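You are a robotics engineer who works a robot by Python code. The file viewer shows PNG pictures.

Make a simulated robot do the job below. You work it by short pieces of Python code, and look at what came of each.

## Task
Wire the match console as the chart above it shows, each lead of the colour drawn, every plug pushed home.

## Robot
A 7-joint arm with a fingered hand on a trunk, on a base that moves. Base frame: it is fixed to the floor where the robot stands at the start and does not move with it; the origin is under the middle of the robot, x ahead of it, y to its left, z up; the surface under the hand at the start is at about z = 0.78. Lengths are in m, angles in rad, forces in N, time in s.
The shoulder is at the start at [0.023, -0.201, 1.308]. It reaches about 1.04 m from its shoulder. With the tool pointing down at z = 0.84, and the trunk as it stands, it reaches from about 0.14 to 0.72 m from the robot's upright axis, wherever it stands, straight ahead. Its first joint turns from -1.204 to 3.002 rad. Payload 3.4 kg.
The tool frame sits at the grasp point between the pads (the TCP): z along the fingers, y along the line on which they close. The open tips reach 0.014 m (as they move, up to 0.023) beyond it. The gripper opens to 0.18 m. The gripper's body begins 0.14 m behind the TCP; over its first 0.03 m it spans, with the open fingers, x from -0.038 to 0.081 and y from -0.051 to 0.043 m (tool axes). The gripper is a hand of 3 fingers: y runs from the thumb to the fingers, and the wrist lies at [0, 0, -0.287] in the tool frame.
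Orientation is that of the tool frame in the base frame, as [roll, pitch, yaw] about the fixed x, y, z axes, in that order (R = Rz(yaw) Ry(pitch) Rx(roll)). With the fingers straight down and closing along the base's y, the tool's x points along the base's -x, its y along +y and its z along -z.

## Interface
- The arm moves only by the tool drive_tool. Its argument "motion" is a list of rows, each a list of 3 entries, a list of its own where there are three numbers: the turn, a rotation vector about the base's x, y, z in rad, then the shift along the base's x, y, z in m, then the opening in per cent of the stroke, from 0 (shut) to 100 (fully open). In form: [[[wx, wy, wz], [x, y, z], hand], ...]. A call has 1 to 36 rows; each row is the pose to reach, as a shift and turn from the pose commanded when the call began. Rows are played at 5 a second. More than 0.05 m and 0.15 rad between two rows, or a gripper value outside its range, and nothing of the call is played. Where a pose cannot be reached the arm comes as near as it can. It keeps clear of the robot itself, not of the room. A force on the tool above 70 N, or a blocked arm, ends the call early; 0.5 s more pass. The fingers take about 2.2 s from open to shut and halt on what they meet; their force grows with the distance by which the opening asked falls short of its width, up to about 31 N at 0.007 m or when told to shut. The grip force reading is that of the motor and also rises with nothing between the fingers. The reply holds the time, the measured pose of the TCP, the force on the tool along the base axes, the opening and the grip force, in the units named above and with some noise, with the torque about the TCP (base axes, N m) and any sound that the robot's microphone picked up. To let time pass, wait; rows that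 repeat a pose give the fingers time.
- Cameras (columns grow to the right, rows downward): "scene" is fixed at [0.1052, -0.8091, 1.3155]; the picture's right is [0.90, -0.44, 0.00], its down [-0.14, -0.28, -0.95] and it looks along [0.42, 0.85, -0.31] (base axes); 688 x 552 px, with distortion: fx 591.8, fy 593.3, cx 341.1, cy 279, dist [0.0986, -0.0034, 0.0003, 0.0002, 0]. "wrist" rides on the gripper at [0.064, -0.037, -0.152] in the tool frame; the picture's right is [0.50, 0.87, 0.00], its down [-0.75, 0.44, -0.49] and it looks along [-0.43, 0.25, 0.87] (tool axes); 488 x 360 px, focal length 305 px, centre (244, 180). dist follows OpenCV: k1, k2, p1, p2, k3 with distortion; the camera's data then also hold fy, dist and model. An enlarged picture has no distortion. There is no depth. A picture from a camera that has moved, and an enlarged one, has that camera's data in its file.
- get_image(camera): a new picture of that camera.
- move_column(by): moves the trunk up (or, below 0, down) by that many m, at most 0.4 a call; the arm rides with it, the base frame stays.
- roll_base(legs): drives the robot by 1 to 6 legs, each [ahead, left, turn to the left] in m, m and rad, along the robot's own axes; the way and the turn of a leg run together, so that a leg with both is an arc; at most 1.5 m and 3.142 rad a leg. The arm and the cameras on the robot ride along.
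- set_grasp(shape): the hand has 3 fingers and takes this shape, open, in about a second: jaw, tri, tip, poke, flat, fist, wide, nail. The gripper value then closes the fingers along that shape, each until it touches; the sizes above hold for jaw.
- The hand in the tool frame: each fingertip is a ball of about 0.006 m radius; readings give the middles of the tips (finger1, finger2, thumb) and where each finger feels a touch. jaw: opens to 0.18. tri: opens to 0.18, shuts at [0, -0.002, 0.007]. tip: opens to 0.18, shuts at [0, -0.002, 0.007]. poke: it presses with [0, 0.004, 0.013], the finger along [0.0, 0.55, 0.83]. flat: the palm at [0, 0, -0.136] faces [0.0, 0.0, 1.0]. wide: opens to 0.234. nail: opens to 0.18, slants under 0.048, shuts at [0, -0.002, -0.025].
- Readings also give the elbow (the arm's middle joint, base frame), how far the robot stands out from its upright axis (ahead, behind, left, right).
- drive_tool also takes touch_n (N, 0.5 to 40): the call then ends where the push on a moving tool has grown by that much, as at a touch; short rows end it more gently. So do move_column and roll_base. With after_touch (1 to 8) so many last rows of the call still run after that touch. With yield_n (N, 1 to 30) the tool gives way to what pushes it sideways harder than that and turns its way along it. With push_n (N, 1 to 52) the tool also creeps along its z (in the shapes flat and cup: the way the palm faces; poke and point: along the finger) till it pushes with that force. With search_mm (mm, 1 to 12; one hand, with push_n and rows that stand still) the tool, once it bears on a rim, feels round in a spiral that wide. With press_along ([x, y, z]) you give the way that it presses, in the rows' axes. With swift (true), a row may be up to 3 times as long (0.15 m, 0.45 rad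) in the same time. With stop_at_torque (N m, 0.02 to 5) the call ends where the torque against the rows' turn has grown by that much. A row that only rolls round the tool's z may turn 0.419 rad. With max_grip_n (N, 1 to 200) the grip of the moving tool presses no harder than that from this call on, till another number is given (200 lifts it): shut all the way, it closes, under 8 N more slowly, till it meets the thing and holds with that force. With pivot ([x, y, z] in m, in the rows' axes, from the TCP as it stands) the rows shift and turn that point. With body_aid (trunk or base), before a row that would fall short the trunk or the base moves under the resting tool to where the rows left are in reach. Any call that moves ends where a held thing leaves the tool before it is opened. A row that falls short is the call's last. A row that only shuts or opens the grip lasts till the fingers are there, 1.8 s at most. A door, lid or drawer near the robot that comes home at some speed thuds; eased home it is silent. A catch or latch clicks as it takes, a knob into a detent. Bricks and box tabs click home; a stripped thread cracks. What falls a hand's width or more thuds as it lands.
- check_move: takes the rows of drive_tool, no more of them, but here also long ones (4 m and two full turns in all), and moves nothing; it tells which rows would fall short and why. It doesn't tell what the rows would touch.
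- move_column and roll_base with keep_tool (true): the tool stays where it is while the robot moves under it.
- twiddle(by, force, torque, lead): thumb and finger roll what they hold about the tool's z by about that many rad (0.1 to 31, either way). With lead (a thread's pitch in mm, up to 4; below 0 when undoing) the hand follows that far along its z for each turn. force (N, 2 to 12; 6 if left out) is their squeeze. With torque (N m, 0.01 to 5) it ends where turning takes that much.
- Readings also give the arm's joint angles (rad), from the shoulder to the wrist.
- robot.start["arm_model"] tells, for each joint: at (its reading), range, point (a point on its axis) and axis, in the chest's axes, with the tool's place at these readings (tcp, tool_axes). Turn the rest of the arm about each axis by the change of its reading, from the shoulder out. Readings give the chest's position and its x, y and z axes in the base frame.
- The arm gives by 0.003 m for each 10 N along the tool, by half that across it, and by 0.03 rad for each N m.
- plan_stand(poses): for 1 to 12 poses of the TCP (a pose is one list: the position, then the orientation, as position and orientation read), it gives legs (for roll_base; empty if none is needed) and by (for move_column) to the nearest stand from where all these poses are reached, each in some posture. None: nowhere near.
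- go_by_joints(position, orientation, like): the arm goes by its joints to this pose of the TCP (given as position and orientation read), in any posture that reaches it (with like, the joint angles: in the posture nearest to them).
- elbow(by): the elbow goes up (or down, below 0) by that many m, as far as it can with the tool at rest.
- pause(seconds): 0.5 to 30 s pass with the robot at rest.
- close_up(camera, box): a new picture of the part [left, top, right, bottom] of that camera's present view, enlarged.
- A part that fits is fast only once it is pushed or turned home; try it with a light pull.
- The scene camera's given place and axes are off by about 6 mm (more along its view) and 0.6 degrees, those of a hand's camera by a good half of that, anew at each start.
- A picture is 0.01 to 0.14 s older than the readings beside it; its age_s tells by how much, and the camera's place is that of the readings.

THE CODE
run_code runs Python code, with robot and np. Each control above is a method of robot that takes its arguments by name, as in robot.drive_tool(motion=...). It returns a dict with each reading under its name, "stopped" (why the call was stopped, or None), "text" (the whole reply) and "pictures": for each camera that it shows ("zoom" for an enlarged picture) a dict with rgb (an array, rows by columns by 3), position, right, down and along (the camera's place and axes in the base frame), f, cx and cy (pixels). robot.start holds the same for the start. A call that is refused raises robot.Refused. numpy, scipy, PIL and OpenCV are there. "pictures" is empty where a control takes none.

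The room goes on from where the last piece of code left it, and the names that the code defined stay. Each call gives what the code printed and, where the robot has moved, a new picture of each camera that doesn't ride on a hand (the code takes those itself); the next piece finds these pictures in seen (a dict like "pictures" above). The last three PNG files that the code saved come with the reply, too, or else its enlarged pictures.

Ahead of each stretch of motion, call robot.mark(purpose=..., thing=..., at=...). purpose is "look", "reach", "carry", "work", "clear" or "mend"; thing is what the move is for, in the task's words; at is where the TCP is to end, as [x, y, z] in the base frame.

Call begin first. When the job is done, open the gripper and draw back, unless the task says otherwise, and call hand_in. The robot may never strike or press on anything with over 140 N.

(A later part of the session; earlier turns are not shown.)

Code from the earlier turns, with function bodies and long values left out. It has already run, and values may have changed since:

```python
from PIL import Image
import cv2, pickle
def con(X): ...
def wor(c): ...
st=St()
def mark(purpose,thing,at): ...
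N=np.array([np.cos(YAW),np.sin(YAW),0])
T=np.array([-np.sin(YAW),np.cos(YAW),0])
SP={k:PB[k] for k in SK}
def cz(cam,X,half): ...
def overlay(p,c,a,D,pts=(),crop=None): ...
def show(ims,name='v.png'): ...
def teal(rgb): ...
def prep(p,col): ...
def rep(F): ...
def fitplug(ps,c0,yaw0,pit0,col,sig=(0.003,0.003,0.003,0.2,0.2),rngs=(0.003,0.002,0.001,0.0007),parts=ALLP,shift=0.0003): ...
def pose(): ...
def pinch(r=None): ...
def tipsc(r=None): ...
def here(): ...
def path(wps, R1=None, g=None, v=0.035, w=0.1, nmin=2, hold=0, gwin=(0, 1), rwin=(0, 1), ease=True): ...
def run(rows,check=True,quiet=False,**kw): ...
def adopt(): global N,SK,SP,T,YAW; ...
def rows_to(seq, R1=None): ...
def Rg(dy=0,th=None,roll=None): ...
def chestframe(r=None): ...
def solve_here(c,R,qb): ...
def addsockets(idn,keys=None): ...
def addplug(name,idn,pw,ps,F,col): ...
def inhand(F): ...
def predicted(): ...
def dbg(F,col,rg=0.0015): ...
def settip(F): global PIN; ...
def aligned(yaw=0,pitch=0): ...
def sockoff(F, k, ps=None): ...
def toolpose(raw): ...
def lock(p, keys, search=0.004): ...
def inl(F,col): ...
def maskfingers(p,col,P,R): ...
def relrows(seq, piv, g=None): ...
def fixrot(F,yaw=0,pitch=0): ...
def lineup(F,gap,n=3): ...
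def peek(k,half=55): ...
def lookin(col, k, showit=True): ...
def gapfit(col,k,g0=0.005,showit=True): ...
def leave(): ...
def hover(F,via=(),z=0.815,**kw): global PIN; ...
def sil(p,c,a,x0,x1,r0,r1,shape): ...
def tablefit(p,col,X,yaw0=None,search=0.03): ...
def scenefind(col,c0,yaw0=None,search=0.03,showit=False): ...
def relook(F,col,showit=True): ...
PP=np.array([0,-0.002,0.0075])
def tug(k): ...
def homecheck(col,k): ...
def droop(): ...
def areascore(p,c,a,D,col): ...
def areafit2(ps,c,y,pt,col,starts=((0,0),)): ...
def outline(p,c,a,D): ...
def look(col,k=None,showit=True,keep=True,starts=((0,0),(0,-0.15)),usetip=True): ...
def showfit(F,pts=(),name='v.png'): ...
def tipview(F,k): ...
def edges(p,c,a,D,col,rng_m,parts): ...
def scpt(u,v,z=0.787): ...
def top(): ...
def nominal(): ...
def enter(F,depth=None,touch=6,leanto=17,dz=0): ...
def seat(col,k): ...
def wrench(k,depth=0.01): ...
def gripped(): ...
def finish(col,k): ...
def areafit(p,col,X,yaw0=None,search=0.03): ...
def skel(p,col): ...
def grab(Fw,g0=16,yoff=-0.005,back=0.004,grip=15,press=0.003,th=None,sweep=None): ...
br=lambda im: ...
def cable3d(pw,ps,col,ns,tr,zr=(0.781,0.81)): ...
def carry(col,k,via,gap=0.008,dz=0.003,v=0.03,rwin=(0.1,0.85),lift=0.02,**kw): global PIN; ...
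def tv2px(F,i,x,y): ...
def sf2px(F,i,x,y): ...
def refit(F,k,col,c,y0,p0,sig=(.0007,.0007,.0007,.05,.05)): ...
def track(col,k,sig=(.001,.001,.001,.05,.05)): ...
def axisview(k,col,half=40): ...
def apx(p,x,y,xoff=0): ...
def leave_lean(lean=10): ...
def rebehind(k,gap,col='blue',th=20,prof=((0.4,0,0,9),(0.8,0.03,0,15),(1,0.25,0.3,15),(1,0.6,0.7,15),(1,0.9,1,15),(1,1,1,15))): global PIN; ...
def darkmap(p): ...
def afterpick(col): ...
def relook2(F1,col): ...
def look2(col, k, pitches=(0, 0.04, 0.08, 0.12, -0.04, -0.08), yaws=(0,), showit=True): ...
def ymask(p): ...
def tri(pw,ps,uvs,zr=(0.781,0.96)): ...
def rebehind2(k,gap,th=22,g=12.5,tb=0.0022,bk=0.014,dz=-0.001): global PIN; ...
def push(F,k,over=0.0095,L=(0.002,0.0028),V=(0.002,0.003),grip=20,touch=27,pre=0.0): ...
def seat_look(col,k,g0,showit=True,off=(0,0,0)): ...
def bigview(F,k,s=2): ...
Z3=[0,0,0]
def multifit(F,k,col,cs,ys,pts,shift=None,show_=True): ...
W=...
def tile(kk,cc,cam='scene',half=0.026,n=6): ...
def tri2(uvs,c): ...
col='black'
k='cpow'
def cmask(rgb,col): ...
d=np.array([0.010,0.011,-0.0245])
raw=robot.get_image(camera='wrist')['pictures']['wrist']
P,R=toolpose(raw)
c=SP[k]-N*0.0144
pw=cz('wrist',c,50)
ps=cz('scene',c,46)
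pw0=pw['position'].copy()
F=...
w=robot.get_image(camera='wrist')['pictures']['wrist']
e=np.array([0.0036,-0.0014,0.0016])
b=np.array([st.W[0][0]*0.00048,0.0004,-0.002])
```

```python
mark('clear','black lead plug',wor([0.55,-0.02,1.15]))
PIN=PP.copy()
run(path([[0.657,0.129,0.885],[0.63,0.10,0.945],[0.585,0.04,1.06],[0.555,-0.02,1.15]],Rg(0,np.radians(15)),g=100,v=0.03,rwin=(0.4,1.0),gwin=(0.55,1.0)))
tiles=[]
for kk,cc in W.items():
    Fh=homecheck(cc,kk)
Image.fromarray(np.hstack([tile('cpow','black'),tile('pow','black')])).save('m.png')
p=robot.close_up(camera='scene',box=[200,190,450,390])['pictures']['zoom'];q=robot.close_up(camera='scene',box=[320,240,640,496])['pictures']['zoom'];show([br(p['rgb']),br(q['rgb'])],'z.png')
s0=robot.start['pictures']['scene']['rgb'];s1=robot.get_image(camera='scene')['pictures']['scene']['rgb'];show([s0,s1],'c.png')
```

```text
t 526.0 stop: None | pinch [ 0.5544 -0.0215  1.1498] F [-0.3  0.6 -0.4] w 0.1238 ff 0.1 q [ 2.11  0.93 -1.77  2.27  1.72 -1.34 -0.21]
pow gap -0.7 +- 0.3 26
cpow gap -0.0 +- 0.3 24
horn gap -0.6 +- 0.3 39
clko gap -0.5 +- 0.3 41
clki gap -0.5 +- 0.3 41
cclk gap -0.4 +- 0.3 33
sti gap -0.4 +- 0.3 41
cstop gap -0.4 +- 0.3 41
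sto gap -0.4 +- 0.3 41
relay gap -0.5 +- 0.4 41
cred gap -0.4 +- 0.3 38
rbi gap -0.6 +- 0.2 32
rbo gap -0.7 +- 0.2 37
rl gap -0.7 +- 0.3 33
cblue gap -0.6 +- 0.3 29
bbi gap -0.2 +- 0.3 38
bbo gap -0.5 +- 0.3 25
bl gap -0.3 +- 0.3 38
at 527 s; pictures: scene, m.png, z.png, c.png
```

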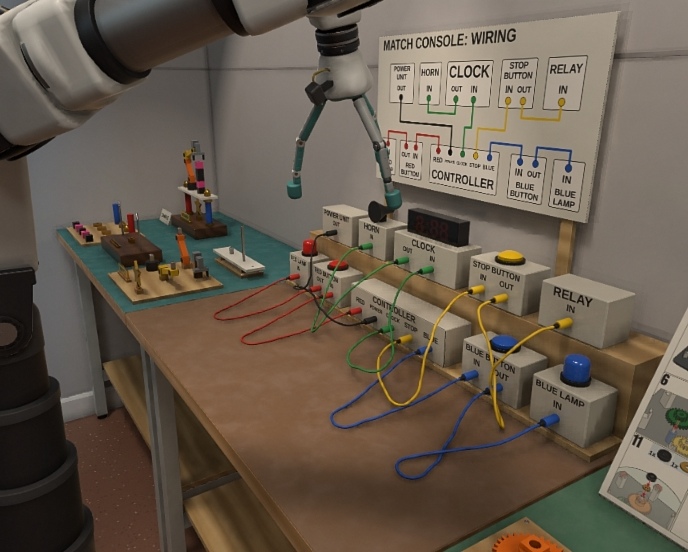

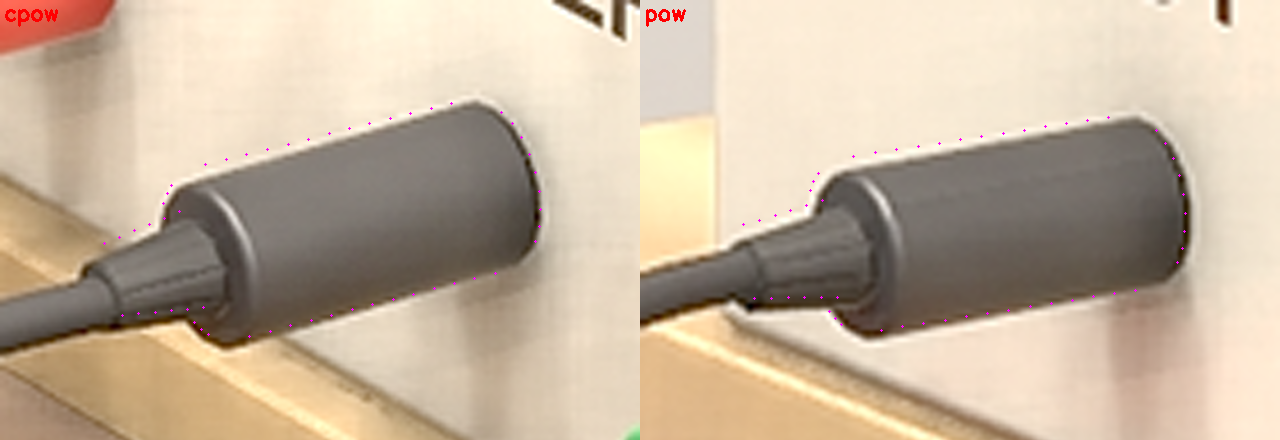

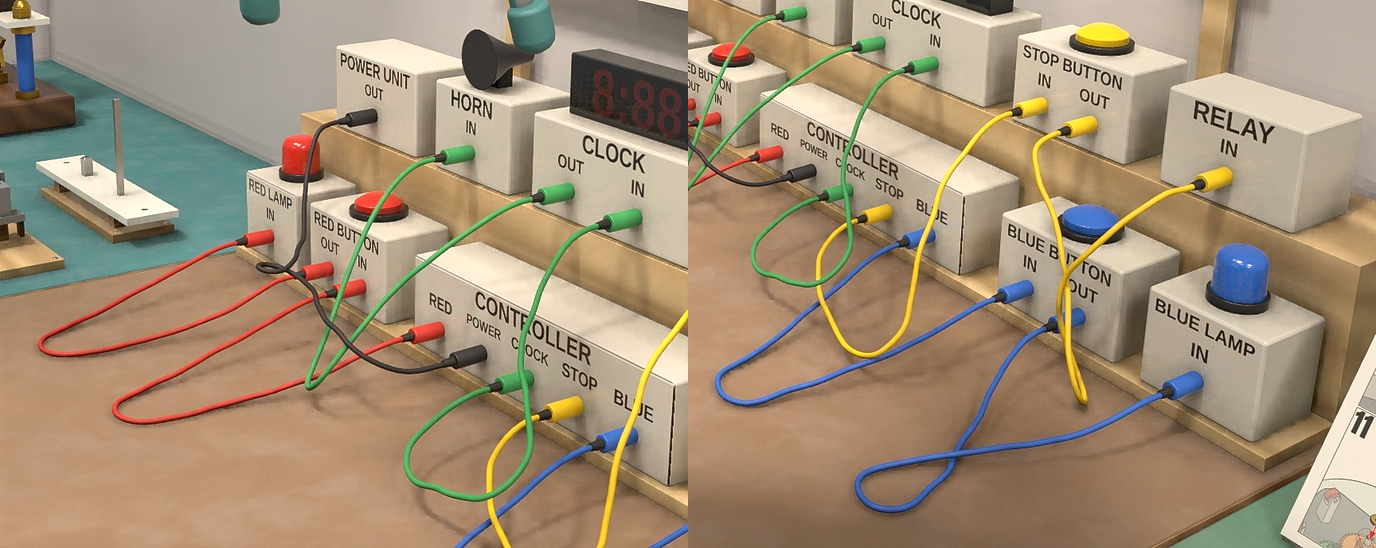

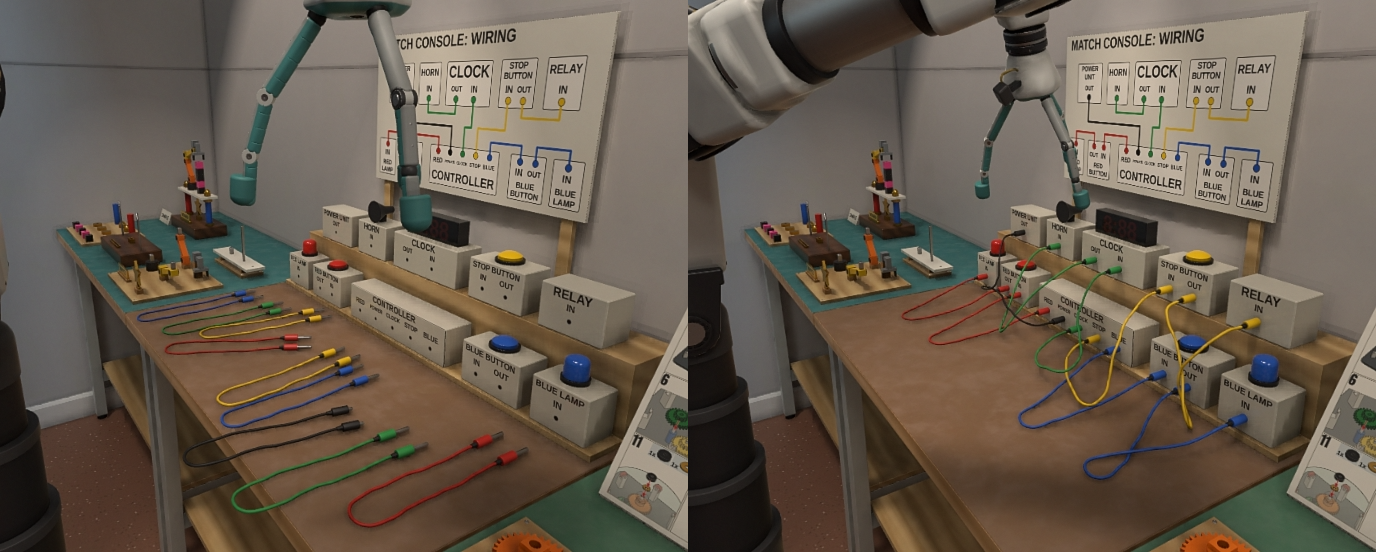

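Request:
hand_in()

```text
Handed in.
```

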